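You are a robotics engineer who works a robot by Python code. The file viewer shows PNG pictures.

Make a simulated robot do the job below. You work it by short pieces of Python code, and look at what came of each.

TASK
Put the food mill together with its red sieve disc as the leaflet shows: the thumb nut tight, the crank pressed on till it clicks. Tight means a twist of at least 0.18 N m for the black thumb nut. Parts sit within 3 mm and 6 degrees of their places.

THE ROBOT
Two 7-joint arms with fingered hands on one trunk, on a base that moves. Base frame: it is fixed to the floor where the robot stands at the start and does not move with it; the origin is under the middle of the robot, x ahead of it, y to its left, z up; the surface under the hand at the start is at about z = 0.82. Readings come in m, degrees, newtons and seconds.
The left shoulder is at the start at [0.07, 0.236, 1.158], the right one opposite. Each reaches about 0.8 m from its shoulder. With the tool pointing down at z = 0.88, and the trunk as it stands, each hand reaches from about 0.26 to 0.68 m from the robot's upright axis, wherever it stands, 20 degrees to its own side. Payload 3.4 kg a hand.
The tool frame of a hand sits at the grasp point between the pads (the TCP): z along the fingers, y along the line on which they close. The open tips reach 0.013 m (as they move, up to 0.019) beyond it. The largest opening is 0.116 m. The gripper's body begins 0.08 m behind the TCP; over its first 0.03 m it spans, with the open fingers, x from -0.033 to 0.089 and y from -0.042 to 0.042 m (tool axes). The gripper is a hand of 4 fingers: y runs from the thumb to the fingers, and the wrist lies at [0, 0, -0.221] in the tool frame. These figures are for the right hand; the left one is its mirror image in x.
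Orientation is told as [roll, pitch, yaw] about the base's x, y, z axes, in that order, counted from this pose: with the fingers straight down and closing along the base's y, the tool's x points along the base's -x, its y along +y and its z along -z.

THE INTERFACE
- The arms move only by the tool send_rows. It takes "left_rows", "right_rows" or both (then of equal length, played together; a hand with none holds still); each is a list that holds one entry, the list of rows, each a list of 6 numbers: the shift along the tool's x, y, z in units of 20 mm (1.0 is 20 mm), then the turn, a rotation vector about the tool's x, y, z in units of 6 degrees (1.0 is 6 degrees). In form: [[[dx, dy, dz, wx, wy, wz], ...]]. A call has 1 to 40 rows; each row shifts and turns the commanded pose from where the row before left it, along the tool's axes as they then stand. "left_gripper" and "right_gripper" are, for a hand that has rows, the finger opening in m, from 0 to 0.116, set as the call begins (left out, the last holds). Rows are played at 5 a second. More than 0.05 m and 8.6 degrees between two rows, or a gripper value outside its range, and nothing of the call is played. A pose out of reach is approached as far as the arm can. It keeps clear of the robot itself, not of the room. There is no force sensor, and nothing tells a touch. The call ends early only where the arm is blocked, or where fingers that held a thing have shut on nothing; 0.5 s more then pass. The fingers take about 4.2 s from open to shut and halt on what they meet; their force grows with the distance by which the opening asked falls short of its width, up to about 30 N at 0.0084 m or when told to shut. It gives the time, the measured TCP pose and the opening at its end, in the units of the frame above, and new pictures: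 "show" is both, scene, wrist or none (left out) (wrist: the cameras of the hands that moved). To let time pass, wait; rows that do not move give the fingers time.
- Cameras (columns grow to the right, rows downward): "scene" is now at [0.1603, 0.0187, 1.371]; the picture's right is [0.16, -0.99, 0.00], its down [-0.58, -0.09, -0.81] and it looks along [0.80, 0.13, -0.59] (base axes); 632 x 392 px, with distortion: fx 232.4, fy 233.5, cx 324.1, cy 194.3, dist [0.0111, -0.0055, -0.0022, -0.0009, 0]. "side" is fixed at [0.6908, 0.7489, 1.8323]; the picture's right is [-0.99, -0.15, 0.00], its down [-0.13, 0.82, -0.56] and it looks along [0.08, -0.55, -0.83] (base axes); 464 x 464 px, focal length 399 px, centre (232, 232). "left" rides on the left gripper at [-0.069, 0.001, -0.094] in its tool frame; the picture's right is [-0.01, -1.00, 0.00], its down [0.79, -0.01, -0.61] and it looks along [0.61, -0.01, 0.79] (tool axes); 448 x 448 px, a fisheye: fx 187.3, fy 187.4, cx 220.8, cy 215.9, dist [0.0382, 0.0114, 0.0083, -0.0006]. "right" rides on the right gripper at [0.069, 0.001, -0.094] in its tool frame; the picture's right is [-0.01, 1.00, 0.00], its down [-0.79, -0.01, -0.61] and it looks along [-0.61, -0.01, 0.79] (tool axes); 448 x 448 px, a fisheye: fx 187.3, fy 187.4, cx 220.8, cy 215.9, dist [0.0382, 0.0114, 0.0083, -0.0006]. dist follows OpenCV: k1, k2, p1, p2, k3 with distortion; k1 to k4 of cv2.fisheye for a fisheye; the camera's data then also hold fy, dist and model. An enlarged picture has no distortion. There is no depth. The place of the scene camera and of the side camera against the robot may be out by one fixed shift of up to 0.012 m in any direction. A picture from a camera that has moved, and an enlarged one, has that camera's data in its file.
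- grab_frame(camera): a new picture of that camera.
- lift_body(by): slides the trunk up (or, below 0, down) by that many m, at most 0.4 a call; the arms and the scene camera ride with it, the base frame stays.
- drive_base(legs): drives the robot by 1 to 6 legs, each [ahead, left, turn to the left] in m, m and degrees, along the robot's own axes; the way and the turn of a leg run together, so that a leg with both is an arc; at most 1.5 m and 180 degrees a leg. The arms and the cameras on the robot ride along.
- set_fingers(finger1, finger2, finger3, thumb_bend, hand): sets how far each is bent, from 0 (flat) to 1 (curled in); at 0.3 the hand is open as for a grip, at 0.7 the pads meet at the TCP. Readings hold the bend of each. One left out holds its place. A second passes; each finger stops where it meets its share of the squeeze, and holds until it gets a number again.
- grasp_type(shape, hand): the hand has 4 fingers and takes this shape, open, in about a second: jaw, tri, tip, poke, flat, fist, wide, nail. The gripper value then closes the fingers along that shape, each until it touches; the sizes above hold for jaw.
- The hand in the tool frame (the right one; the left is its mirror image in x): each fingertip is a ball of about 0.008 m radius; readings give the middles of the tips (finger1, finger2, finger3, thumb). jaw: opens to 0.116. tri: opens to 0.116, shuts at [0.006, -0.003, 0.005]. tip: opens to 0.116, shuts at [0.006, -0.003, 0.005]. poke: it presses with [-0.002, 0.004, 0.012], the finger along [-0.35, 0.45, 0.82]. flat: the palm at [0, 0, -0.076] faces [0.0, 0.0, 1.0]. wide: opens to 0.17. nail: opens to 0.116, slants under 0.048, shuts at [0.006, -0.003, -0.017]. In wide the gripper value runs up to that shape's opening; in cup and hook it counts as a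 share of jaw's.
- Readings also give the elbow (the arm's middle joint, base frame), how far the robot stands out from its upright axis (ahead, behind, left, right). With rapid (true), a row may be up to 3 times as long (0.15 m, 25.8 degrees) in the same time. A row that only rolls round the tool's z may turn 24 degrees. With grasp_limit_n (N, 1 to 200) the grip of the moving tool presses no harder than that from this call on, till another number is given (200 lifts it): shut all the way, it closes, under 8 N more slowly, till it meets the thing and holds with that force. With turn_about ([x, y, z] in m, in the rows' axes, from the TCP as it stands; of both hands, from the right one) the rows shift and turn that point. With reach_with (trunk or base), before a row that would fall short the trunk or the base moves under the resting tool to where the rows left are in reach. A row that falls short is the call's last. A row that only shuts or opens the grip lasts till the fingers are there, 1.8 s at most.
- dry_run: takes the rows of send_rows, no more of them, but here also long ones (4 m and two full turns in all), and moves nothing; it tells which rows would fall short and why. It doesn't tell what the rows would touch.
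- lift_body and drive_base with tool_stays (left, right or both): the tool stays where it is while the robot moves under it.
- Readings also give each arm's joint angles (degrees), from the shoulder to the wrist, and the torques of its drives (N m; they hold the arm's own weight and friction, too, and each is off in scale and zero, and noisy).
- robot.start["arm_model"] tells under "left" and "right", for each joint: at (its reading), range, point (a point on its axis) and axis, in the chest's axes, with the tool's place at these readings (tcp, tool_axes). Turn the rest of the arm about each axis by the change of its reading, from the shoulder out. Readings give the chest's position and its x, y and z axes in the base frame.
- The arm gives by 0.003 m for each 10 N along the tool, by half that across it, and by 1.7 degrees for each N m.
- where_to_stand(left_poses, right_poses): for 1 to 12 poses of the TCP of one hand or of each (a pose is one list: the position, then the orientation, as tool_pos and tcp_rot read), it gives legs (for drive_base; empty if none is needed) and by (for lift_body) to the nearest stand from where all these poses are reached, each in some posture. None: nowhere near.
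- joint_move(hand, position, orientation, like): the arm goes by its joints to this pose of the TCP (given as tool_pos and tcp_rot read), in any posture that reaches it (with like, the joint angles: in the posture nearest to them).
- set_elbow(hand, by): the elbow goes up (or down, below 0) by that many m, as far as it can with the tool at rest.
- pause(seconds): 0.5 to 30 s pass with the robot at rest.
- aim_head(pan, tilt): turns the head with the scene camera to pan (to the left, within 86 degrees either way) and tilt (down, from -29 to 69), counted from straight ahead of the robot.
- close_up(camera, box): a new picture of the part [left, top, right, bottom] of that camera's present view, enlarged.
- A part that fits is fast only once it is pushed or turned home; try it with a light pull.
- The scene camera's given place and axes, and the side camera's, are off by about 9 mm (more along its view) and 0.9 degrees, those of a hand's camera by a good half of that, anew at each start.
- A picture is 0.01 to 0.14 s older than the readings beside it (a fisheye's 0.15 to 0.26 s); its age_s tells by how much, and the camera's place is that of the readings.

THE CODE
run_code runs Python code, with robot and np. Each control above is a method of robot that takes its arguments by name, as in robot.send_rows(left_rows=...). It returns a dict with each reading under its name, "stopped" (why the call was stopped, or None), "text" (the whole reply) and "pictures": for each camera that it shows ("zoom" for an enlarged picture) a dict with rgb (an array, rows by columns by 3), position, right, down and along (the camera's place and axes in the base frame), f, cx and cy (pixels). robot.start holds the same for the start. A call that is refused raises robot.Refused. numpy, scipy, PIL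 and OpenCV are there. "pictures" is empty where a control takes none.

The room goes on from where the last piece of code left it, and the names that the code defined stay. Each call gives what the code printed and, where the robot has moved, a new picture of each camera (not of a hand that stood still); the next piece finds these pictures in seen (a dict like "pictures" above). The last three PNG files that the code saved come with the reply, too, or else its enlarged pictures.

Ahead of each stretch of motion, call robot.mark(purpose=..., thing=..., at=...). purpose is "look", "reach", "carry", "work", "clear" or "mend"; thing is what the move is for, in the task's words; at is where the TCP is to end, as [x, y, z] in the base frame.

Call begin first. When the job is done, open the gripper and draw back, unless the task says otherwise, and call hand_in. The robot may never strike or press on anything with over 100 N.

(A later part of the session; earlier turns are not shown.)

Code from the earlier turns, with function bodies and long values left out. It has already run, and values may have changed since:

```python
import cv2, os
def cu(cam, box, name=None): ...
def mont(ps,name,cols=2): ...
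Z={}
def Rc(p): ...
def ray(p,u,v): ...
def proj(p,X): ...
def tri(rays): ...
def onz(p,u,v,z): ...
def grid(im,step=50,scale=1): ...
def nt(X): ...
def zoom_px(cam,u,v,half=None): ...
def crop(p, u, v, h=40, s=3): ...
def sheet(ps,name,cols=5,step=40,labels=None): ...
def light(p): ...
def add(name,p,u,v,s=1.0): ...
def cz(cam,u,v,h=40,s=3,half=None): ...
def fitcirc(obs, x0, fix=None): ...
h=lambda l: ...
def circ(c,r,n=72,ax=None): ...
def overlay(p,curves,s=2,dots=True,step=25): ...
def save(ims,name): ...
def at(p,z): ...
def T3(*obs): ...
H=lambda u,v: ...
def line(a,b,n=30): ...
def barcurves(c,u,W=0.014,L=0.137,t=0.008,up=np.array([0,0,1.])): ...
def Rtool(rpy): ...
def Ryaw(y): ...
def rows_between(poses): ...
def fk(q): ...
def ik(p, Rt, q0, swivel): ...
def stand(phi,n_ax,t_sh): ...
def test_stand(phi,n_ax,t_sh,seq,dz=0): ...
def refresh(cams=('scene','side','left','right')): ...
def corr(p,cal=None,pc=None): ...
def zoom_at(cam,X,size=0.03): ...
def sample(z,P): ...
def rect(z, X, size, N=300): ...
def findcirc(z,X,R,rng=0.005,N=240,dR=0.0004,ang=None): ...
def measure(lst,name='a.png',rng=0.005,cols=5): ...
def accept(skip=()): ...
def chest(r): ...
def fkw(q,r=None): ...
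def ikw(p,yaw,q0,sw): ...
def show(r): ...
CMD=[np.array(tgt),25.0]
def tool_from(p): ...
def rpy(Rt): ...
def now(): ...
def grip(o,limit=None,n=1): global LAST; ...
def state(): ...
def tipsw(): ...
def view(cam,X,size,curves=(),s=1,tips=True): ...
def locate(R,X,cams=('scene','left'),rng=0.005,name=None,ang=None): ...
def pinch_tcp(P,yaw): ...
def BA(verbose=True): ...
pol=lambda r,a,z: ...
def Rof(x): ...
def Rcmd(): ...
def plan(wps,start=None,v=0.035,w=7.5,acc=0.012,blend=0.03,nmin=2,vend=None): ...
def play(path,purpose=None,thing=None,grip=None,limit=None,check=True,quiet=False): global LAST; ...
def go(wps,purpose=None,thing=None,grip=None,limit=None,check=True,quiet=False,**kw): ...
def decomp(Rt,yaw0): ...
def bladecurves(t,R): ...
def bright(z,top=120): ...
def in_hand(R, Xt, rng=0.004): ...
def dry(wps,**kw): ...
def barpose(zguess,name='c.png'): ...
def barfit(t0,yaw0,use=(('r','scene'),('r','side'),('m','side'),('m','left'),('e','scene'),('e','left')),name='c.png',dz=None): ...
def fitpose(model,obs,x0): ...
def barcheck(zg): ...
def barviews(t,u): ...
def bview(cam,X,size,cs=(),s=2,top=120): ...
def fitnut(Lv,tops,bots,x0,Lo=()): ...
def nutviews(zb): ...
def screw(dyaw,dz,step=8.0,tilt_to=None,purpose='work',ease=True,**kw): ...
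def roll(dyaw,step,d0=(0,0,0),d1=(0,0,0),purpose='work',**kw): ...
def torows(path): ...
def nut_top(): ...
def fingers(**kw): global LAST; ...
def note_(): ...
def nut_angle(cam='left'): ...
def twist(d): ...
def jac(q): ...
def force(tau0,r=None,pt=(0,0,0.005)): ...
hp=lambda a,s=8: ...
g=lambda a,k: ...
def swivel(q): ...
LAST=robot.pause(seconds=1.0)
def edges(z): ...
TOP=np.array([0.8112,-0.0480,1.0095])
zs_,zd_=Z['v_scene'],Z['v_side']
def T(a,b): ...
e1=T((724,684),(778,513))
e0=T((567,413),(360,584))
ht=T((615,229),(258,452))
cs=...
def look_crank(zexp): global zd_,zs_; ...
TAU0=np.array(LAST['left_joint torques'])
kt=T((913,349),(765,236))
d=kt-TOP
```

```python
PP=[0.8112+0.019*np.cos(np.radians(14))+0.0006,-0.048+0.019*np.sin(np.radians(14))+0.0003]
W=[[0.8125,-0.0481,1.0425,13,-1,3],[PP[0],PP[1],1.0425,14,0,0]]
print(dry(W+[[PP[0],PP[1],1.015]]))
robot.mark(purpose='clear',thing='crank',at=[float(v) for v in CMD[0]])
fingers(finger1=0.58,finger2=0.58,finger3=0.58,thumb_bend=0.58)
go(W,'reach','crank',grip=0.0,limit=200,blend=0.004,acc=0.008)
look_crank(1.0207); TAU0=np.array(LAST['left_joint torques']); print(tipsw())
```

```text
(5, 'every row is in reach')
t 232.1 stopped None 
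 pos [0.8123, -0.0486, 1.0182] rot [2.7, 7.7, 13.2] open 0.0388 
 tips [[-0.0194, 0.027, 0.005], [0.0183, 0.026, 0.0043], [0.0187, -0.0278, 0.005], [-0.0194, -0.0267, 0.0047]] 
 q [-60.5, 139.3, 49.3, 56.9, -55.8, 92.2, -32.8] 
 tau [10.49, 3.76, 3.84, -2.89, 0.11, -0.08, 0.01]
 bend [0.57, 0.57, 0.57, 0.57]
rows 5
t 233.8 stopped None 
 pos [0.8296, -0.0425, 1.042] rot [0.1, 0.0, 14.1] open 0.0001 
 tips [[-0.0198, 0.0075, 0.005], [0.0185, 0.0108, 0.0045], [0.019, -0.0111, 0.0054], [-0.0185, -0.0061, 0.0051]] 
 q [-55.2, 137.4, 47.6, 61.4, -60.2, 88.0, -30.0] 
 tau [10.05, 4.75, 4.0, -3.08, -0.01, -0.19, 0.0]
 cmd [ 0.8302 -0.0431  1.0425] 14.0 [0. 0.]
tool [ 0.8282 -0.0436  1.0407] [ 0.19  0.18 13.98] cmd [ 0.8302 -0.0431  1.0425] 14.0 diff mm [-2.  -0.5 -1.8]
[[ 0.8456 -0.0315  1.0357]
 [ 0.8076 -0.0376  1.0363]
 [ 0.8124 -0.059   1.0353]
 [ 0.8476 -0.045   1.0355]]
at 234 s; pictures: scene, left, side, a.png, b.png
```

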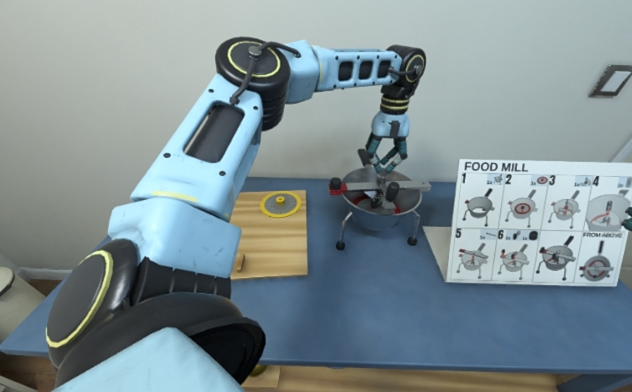

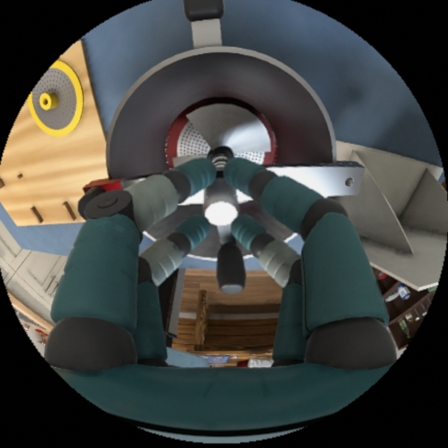

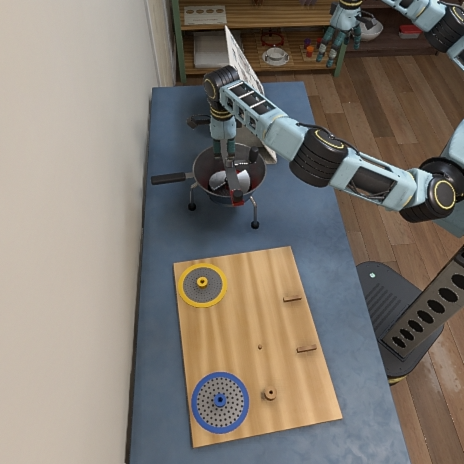

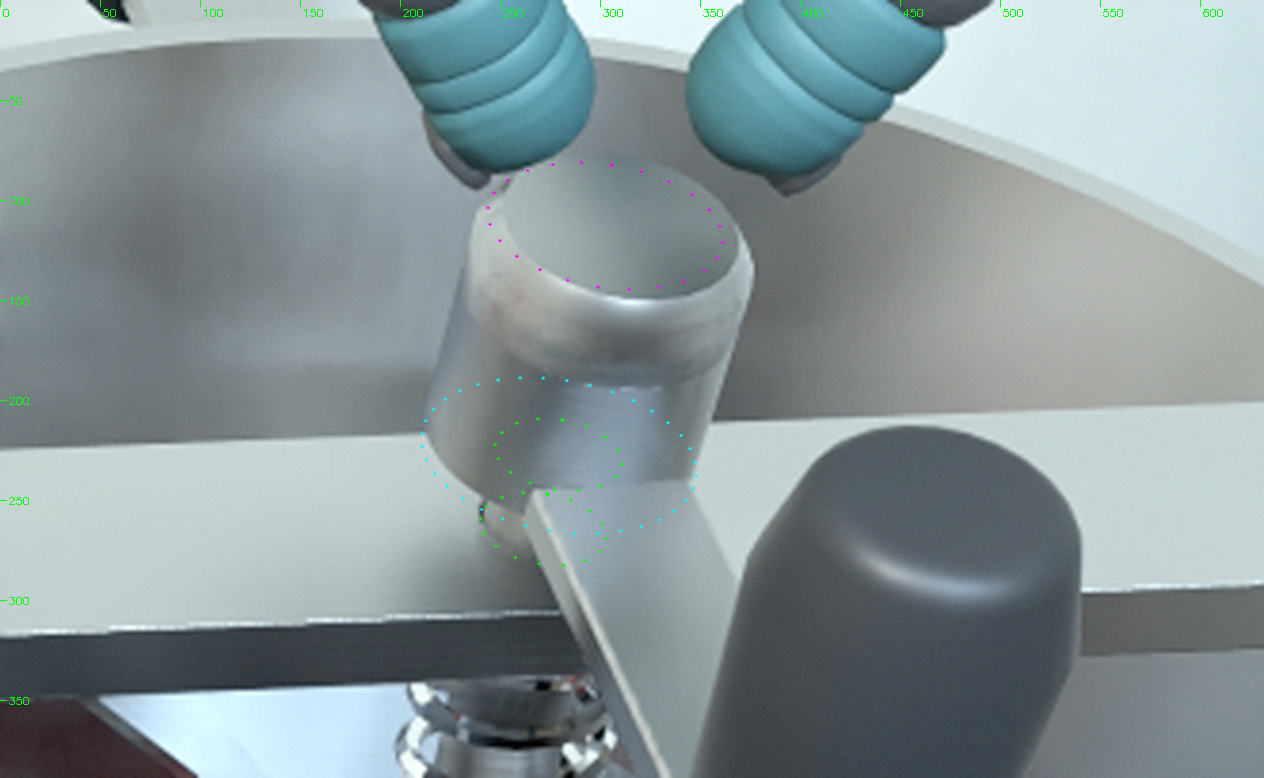

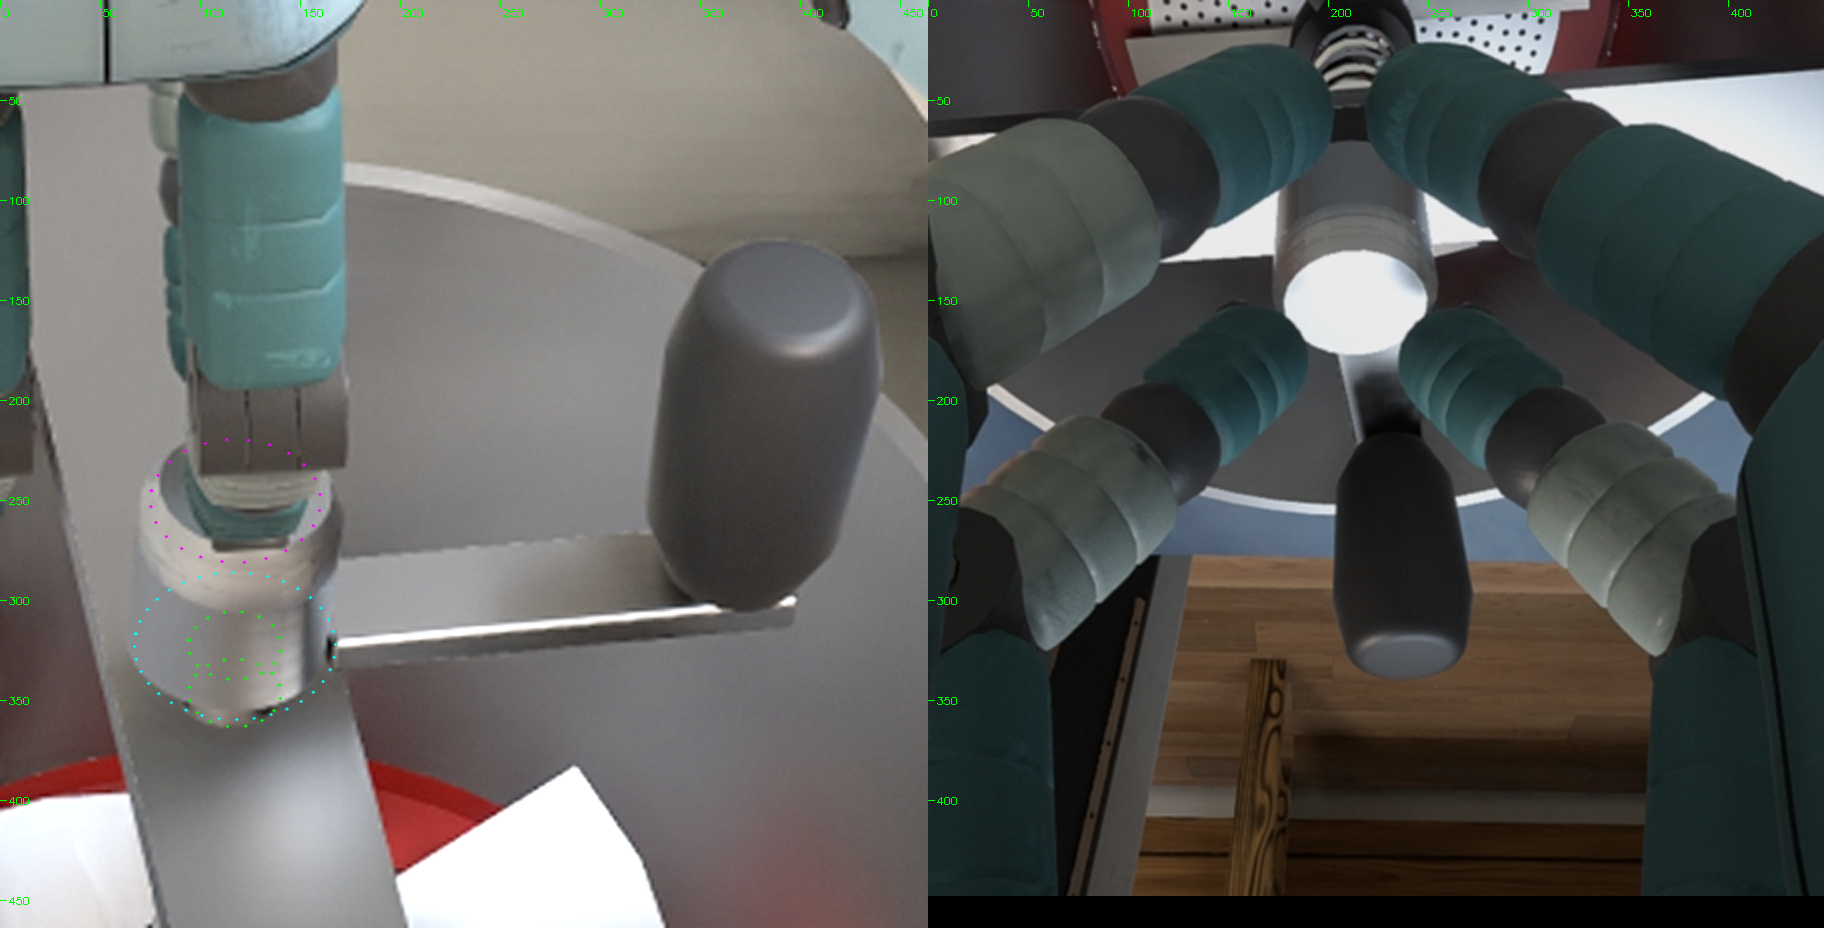

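```python
robot.mark(purpose='work',thing='crank',at=[PP[0],PP[1],1.028])
fingers(finger2=0.735,finger3=0.735)
t_=np.array(LAST['left_fingertips']); assert abs(t_[1,1])<0.008 and abs(t_[2,1])<0.008
go([[PP[0]+0.0008,PP[1],1.028]],'work','crank',v=0.004,acc=0.004)
force(TAU0,pt=(0.019,0,0.014))
look_crank(1.0207); print(tipsw())
```

```text
t 234.7 stopped None 
 pos [0.8296, -0.0426, 1.0419] rot [0.1, 0.1, 14.0] open 0.0001 
 tips [[-0.0186, 0.007, 0.0056], [0.0187, 0.0063, 0.0033], [0.0182, -0.0061, 0.0027], [-0.0185, -0.0061, 0.0051]] 
 q [-55.2, 137.4, 47.6, 61.5, -60.2, 88.0, -29.9] 
 tau [10.24, 4.54, 4.02, -2.8, 0.02, -0.16, 0.02]
 bend [0.7, 0.71, 0.71, 0.7]
rows 5
t 236.4 stopped None 
 pos [0.8288, -0.0424, 1.0324] rot [0.1, 0.1, 14.1] open 0.0001 
 tips [[-0.0186, 0.007, 0.0056], [0.0189, 0.005, 0.0022], [0.019, -0.0058, 0.0026], [-0.0185, -0.0061, 0.0051]] 
 q [-56.0, 137.1, 47.2, 62.0, -60.2, 86.7, -29.9] 
 tau [6.25, 4.58, 2.65, -1.22, 0.48, -0.19, -0.01]
 cmd [ 0.831  -0.0431  1.028 ] 14.0 [0. 0.]
  hand exerts F base [-2.1 -1.5 -7.8] tool [ 2.4 -1.   7.8] Mz -0.028 res [ 0.05 -0.33 -0.02 -0.02  0.02 -0.01 -0.  ]
tool [ 0.8296 -0.042   1.0309] [ 0.13  0.26 13.95] cmd [ 0.831  -0.0431  1.028 ] 14.0 diff mm [-1.4  1.1  2.9]
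[[ 0.846  -0.0307  1.0252]
 [ 0.8101 -0.0417  1.0288]
 [ 0.8126 -0.0522  1.0284]
 [ 0.849  -0.0435  1.0257]]
at 236 s; pictures: scene, left, side, a.png, b.png
```

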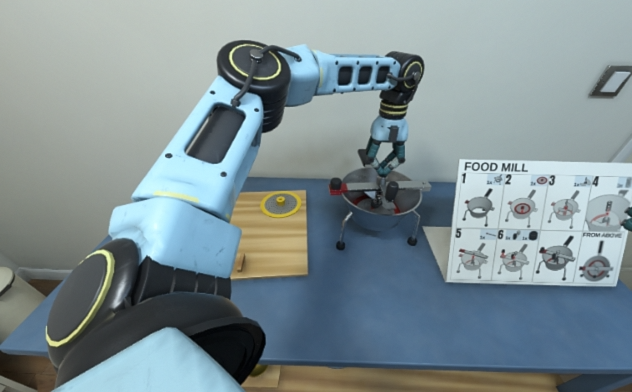

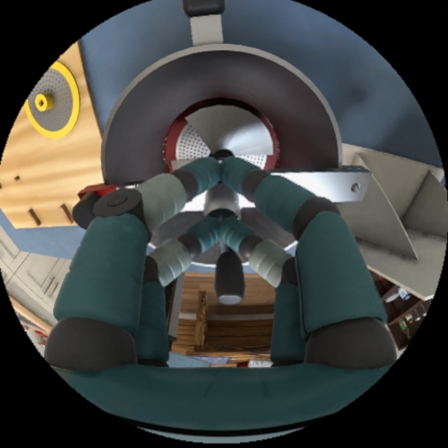

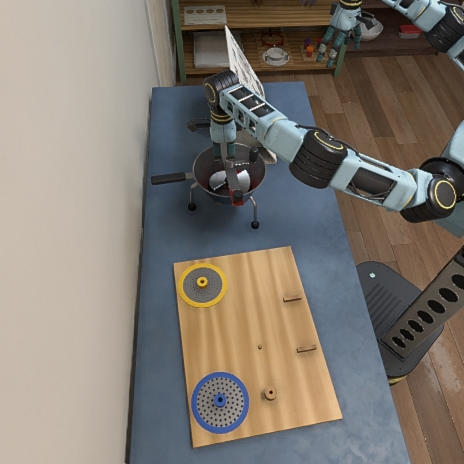

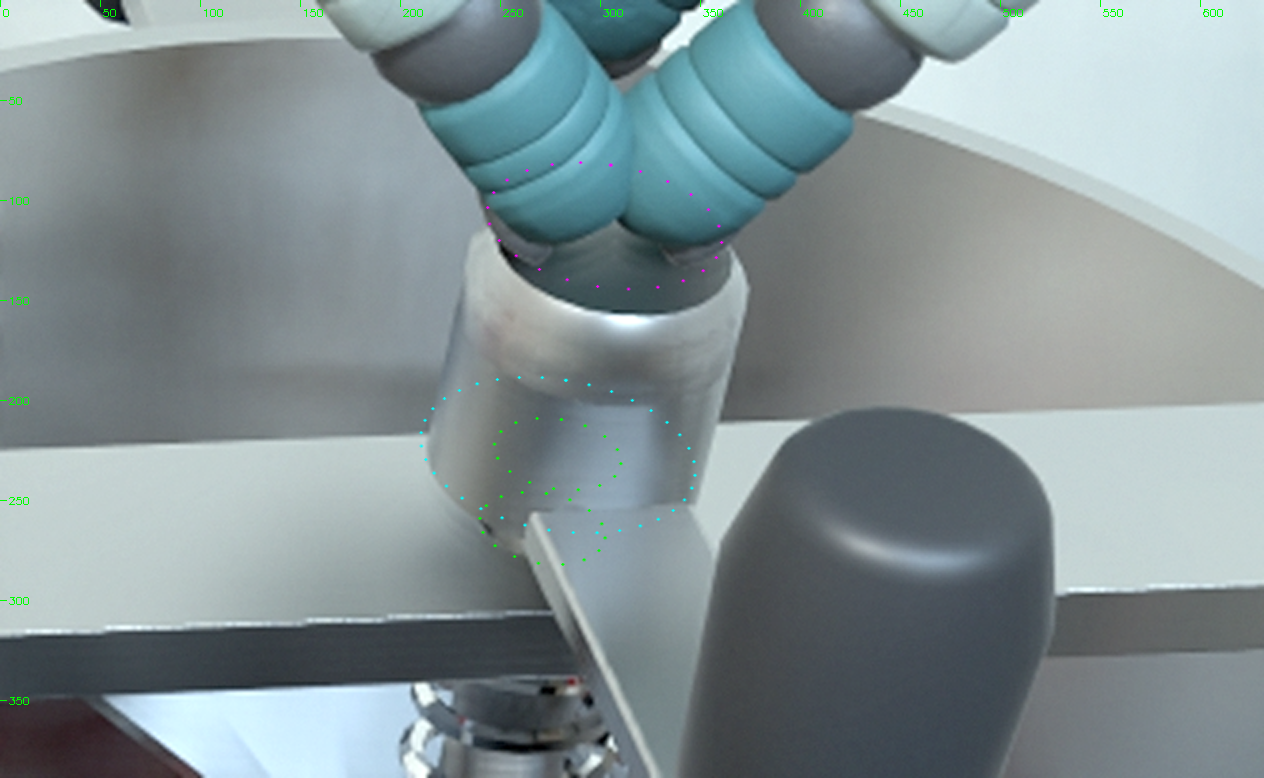

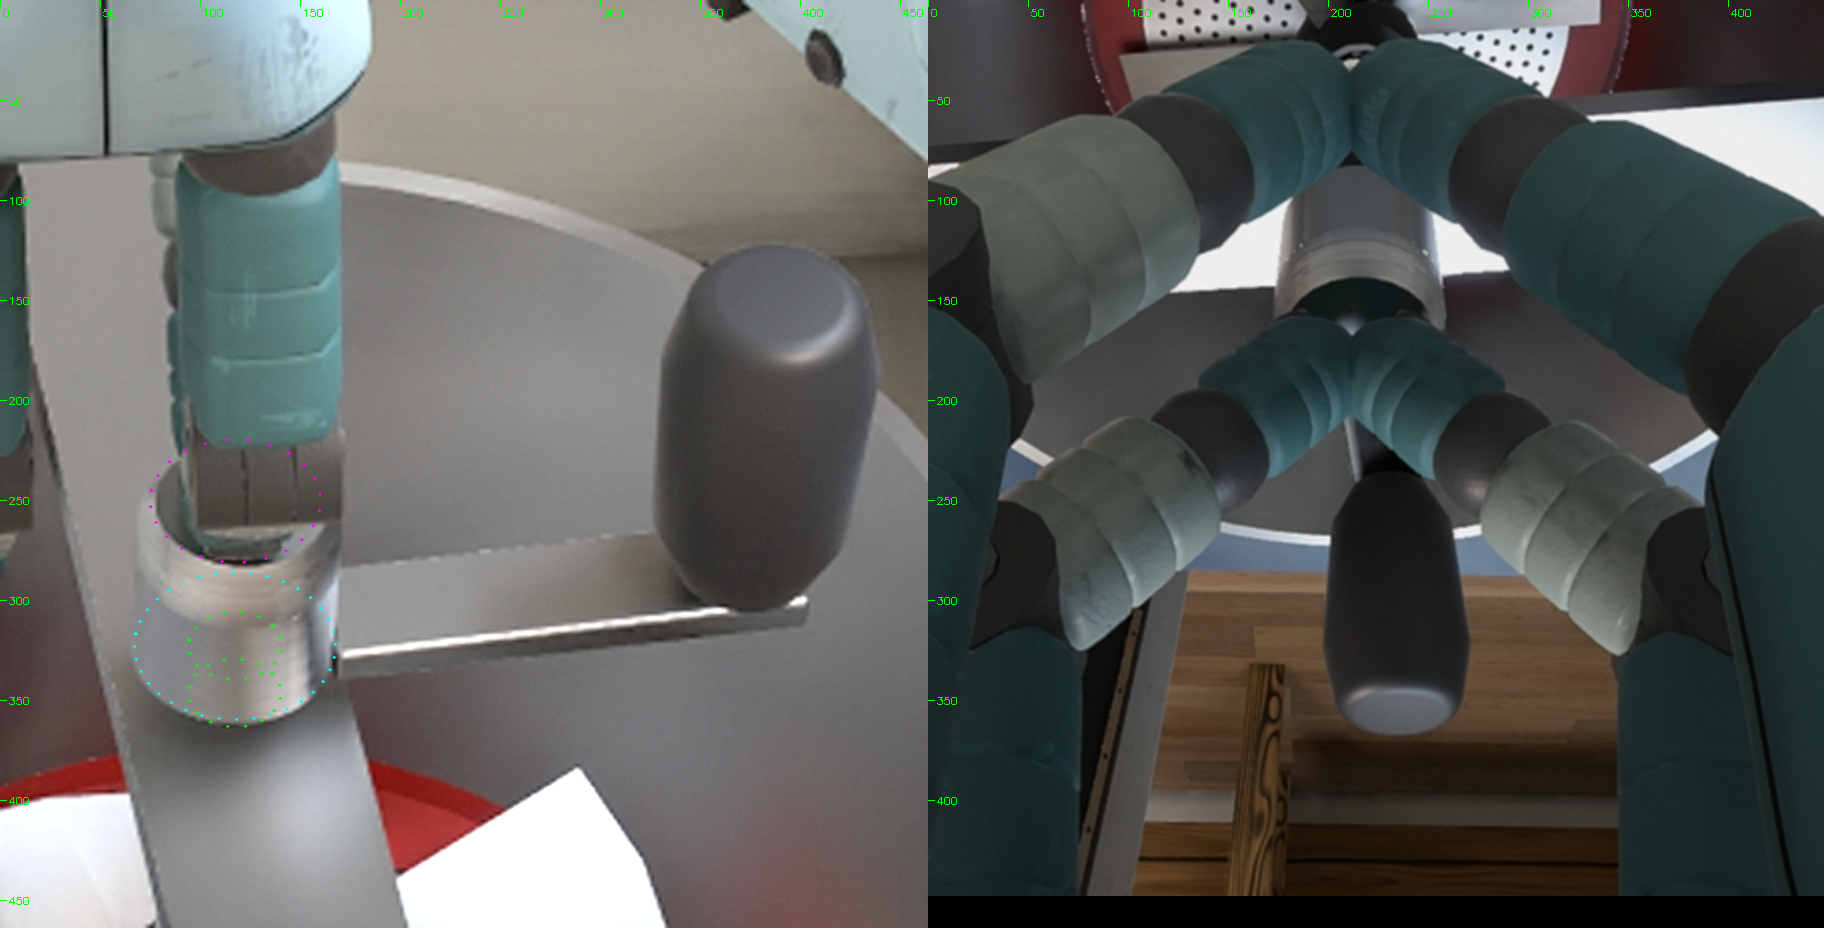

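```python
go([[PP[0]+0.0018,PP[1]-0.0005,1.0205]],'work','crank',v=0.003,acc=0.003)
force(TAU0,pt=(0.019,0,0.014))
look_crank(1.0207); print(tipsw())
```

```text
rows 4
t 237.7 stopped None 
 pos [0.8292, -0.0428, 1.0327] rot [-0.1, 0.1, 14.0] open 0.0001 
 tips [[-0.0186, 0.007, 0.0056], [0.0193, 0.0062, 0.0034], [0.0186, -0.0057, 0.0035], [-0.0185, -0.0061, 0.0051]] 
 q [-56.6, 137.4, 47.2, 60.9, -59.8, 86.5, -30.6] 
 tau [-1.32, 3.89, -0.48, 2.04, 0.98, 0.11, -0.01]
 cmd [ 0.832  -0.0436  1.0205] 14.0 [0. 0.]
  hand exerts F base [ -5.6  -2.5 -22.8] tool [ 6.  -0.9 22.8] Mz -0.027 res [ 0.03 -0.63  0.   -0.04  0.04 -0.01 -0.  ]
tool [ 0.8306 -0.0428  1.0316] [-0.16  0.34 13.96] cmd [ 0.832  -0.0436  1.0205] 14.0 diff mm [-1.4  0.8 11.1]
[[ 0.8469 -0.0315  1.0259]
 [ 0.8104 -0.0415  1.0283]
 [ 0.8139 -0.0528  1.0282]
 [ 0.85   -0.0443  1.0264]]
at 238 s; pictures: scene, side, a.png, b.png
```

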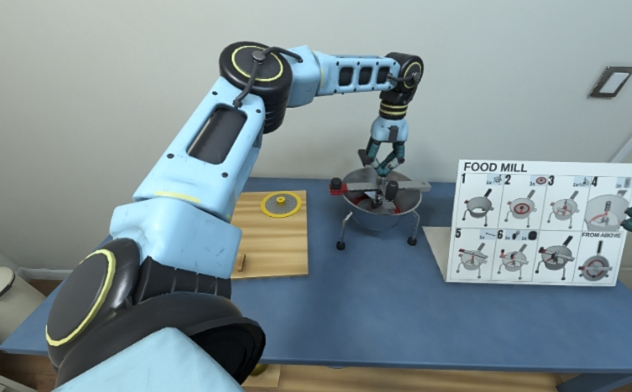

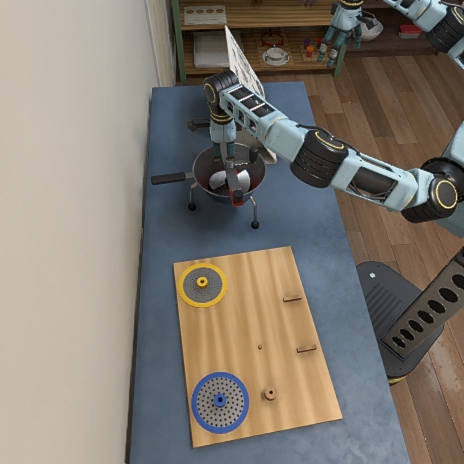

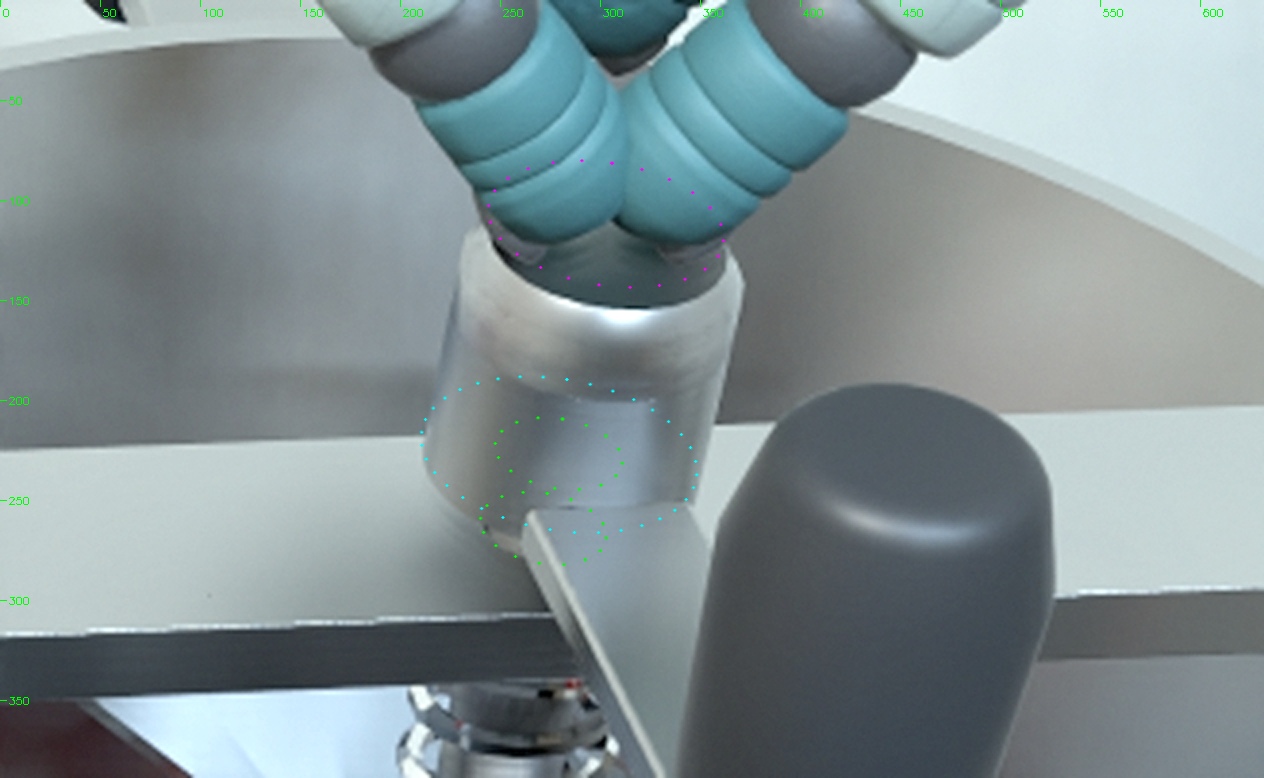

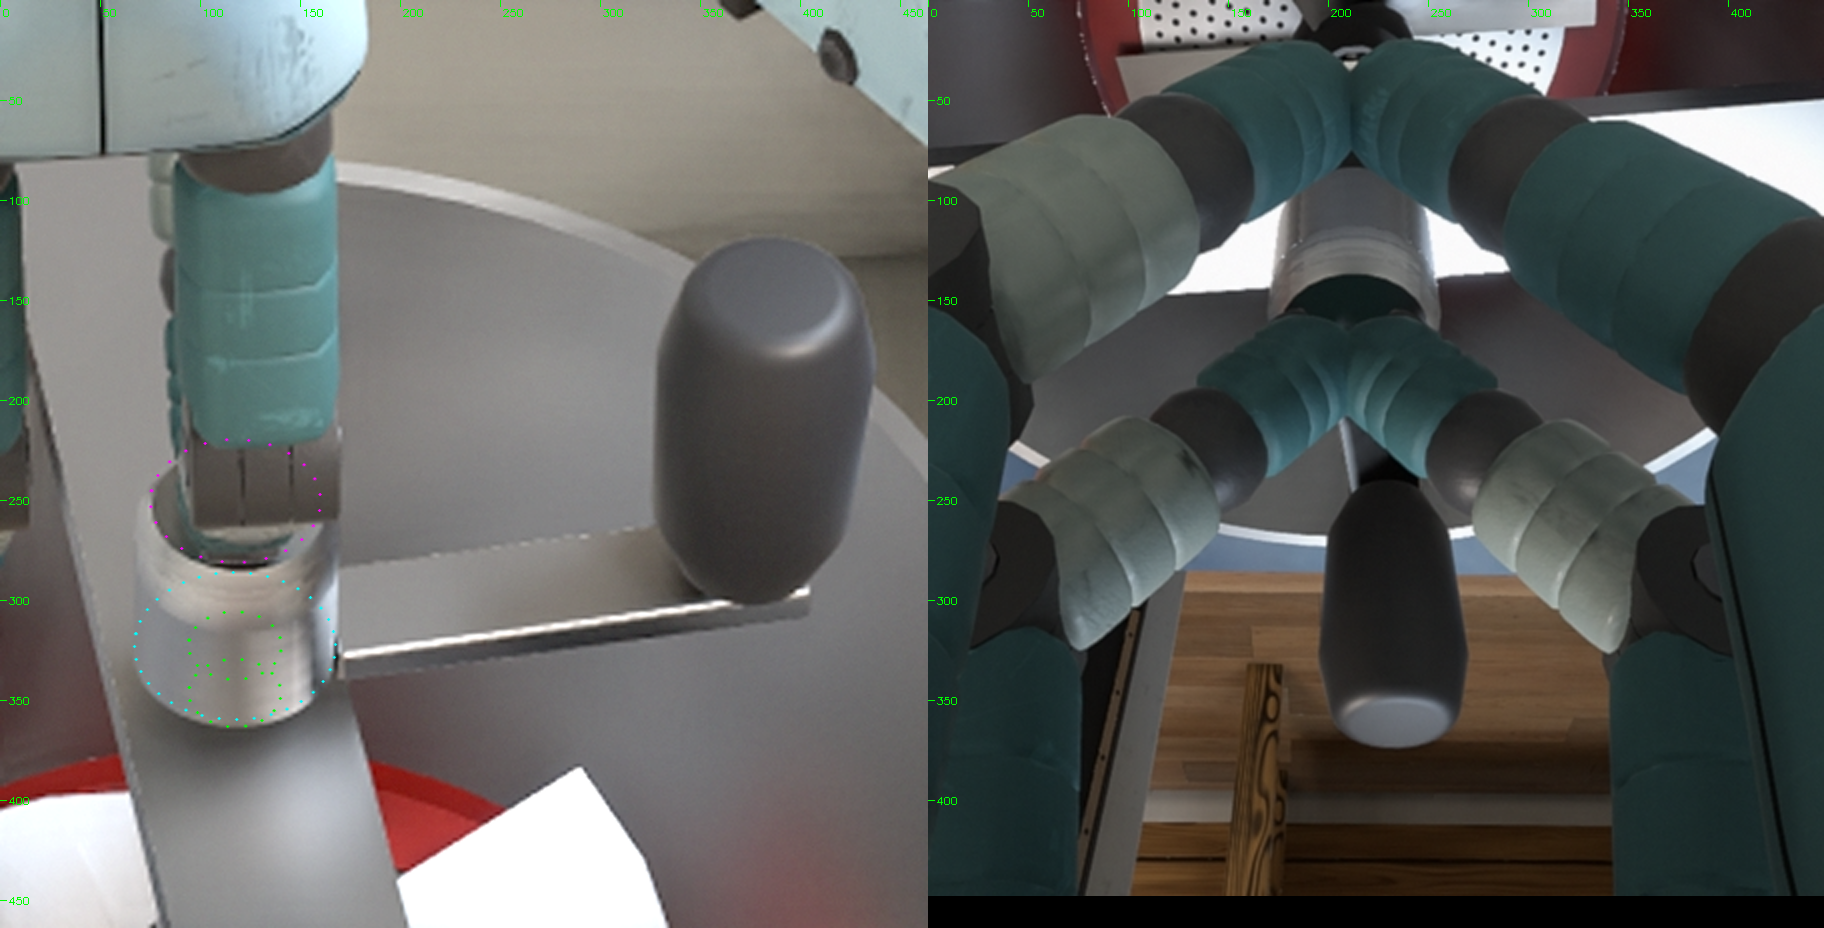

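```python
go([[PP[0],PP[1],1.040]],'clear','crank',v=0.008,acc=0.006)
look_crank(1.0192)
```

```text
rows 4
t 239.1 stopped None 
 pos [0.8291, -0.0422, 1.0396] rot [0.0, 0.1, 14.1] open 0.0001 
 tips [[-0.0186, 0.007, 0.0056], [0.019, 0.0073, 0.003], [0.0189, -0.0064, 0.0031], [-0.0185, -0.0061, 0.0051]] 
 q [-54.9, 137.3, 46.8, 61.9, -59.8, 87.5, -30.1] 
 tau [10.02, 5.25, 3.95, -3.03, 0.02, -0.16, 0.0]
 cmd [ 0.8302 -0.0431  1.04  ] 14.0 [0. 0.]
tool [ 0.8297 -0.0418  1.0369] [ 0.23  0.11 13.9 ] cmd [ 0.8302 -0.0431  1.04  ] 14.0 diff mm [-0.5  1.3 -3.1]
at 239 s; pictures: scene, left, side, a.png, b.png
```

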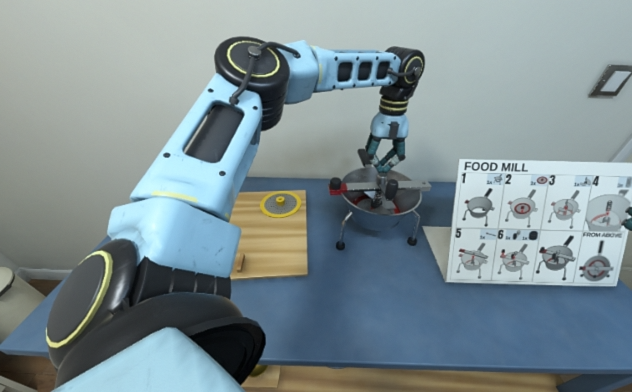

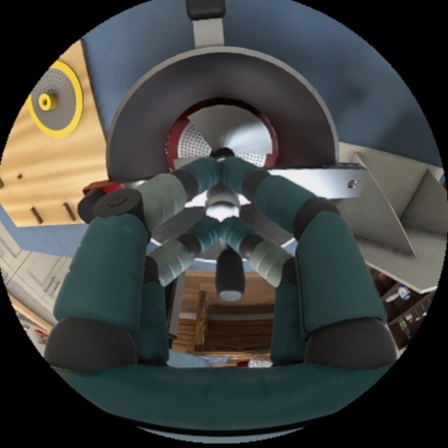

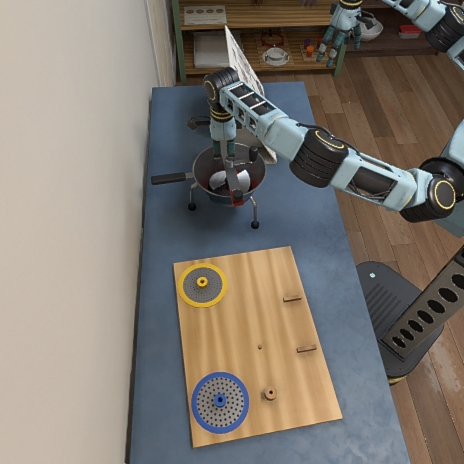

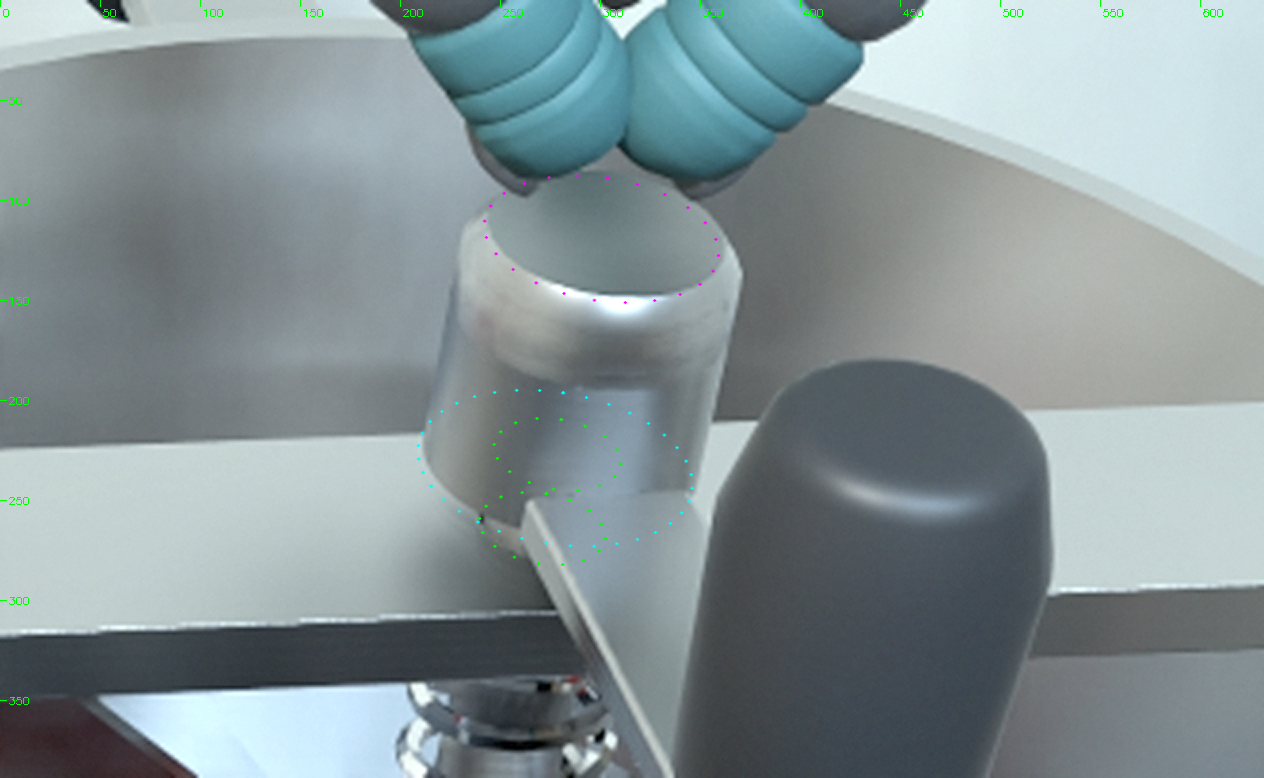

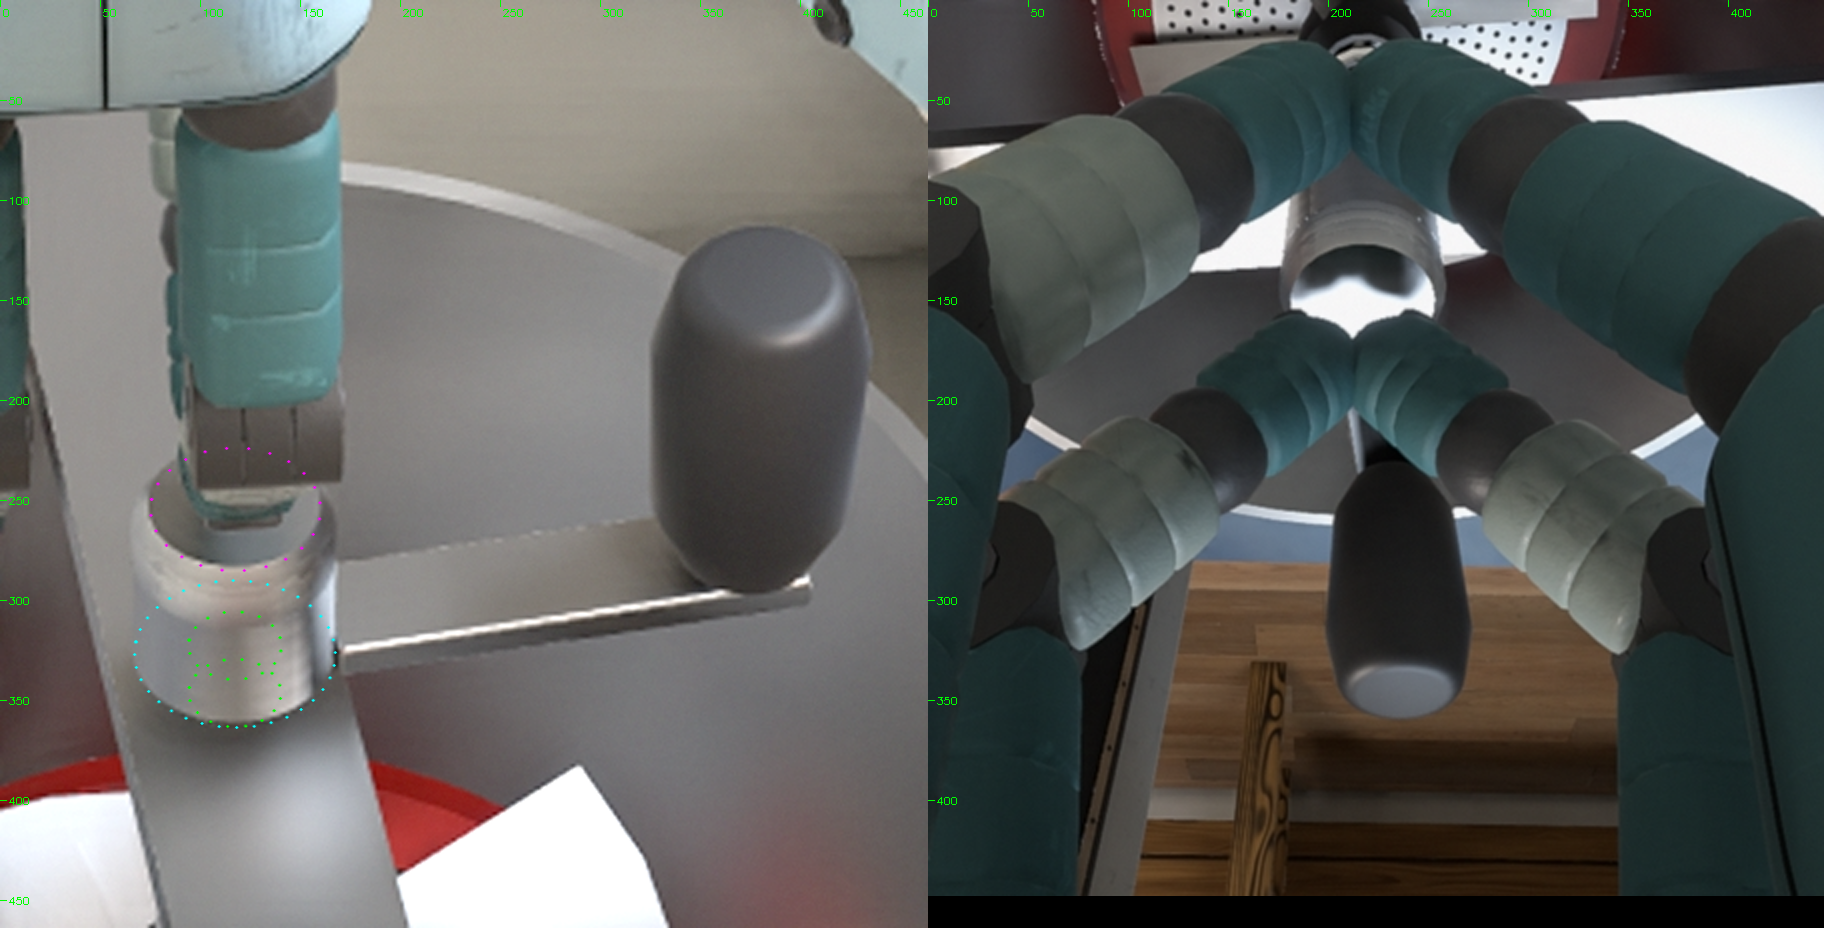

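```python
kt=T((898,423),(759,280)); d=kt-TOP; print('knob heading',np.degrees(np.arctan2(d[1],d[0]))%360)
go([[0.8122,-0.0481,1.040],[0.8122,-0.0481,1.0178]],'reach','crank',grip=0.022,limit=200,v=0.007,acc=0.005,blend=0.005)
tp,Rt=state(); print(in_hand(0.0110,[0,0,-0.003])); TAU0=np.array(LAST['left_joint torques'])
fingers(finger1=0.72,finger2=0.72,finger3=0.72,thumb_bend=0.72)
refresh(); cs=[circ(at(TOP,1.020),0.0108,24),circ(at(TOP,0.9938),0.013,36)]
i0=bview('scene',at(TOP,0.975),0.045,cs,1,top=170)
go([[0.8122,-0.0481,1.0218]],'work','crank',v=0.0015,acc=0.002)
force(TAU0)
look_crank(1.020)
i1=bview('scene',at(TOP,0.975),0.045,cs,1,top=170)
save([cv2.resize(i[:,170:480],None,fx=3,fy=3,interpolation=cv2.INTER_CUBIC) for i in (i0,i1)],'c.png')
```

```text
(array([ 0.7483, -0.0718,  1.0452]), [0.0004, 0.0004])
knob heading 200.7541047089235
rows 7
t 241.1 stopped None 
 pos [0.8113, -0.0483, 1.0166] rot [0.1, 0.1, 14.1] open 0.0228 
 tips [[-0.0193, 0.0184, 0.0058], [0.0195, 0.0189, 0.0046], [0.0188, -0.0193, 0.0055], [-0.0187, -0.0195, 0.004]] 
 q [-54.5, 134.6, 47.0, 69.8, -61.8, 84.5, -25.1] 
 tau [9.4, 5.26, 4.28, -2.89, 0.04, -0.19, 0.03]
 cmd [ 0.8122 -0.0481  1.0178] 14.0 [0. 0.]
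tool [ 0.812  -0.0483  1.0165] [ 0.06  0.17 13.96] cmd [ 0.8122 -0.0481  1.0178] 14.0 diff mm [-0.2 -0.2 -1.3]
(array([-0.0005,  0.0001, -0.003 ]), np.float64(0.0109))
t 242.3 stopped None 
 pos [0.8113, -0.0484, 1.0168] rot [0.0, 0.0, 14.1] open 0.0001 
 tips [[-0.0186, 0.0071, 0.0035], [0.0187, 0.0072, 0.0036], [0.019, -0.0075, 0.0035], [-0.0186, -0.0071, 0.0035]] 
 q [-54.5, 134.7, 47.0, 69.7, -61.8, 84.5, -25.1] 
 tau [9.51, 4.97, 4.3, -2.81, 0.03, -0.2, 0.0]
 bend [0.71, 0.71, 0.71, 0.71]
rows 4
t 243.7 stopped None 
 pos [0.8109, -0.0471, 1.0221] rot [0.0, 0.1, 14.1] open 0.0001 
 tips [[-0.019, 0.0058, 0.0027], [0.0186, 0.008, 0.0041], [0.0186, -0.006, 0.0029], [-0.0186, -0.0071, 0.0035]] 
 q [-54.0, 134.6, 46.9, 69.9, -61.7, 84.8, -25.0] 
 tau [10.64, 4.78, 4.63, -3.13, 0.03, -0.14, -0.01]
 cmd [ 0.8122 -0.0481  1.0218] 14.0 [0. 0.]
  hand exerts F base [-0.   0.3  2. ] tool [-0.   0.3 -2. ] Mz -0.039 res [ 0.3  -0.57 -0.11  0.05  0.03 -0.02 -0.  ]
tool [ 0.8113 -0.0478  1.0198] [ 0.1   0.13 14.  ] cmd [ 0.8122 -0.0481  1.0218] 14.0 diff mm [-0.9  0.3 -2. ]
at 244 s; pictures: scene, left, side, a.png, b.png, c.png
```

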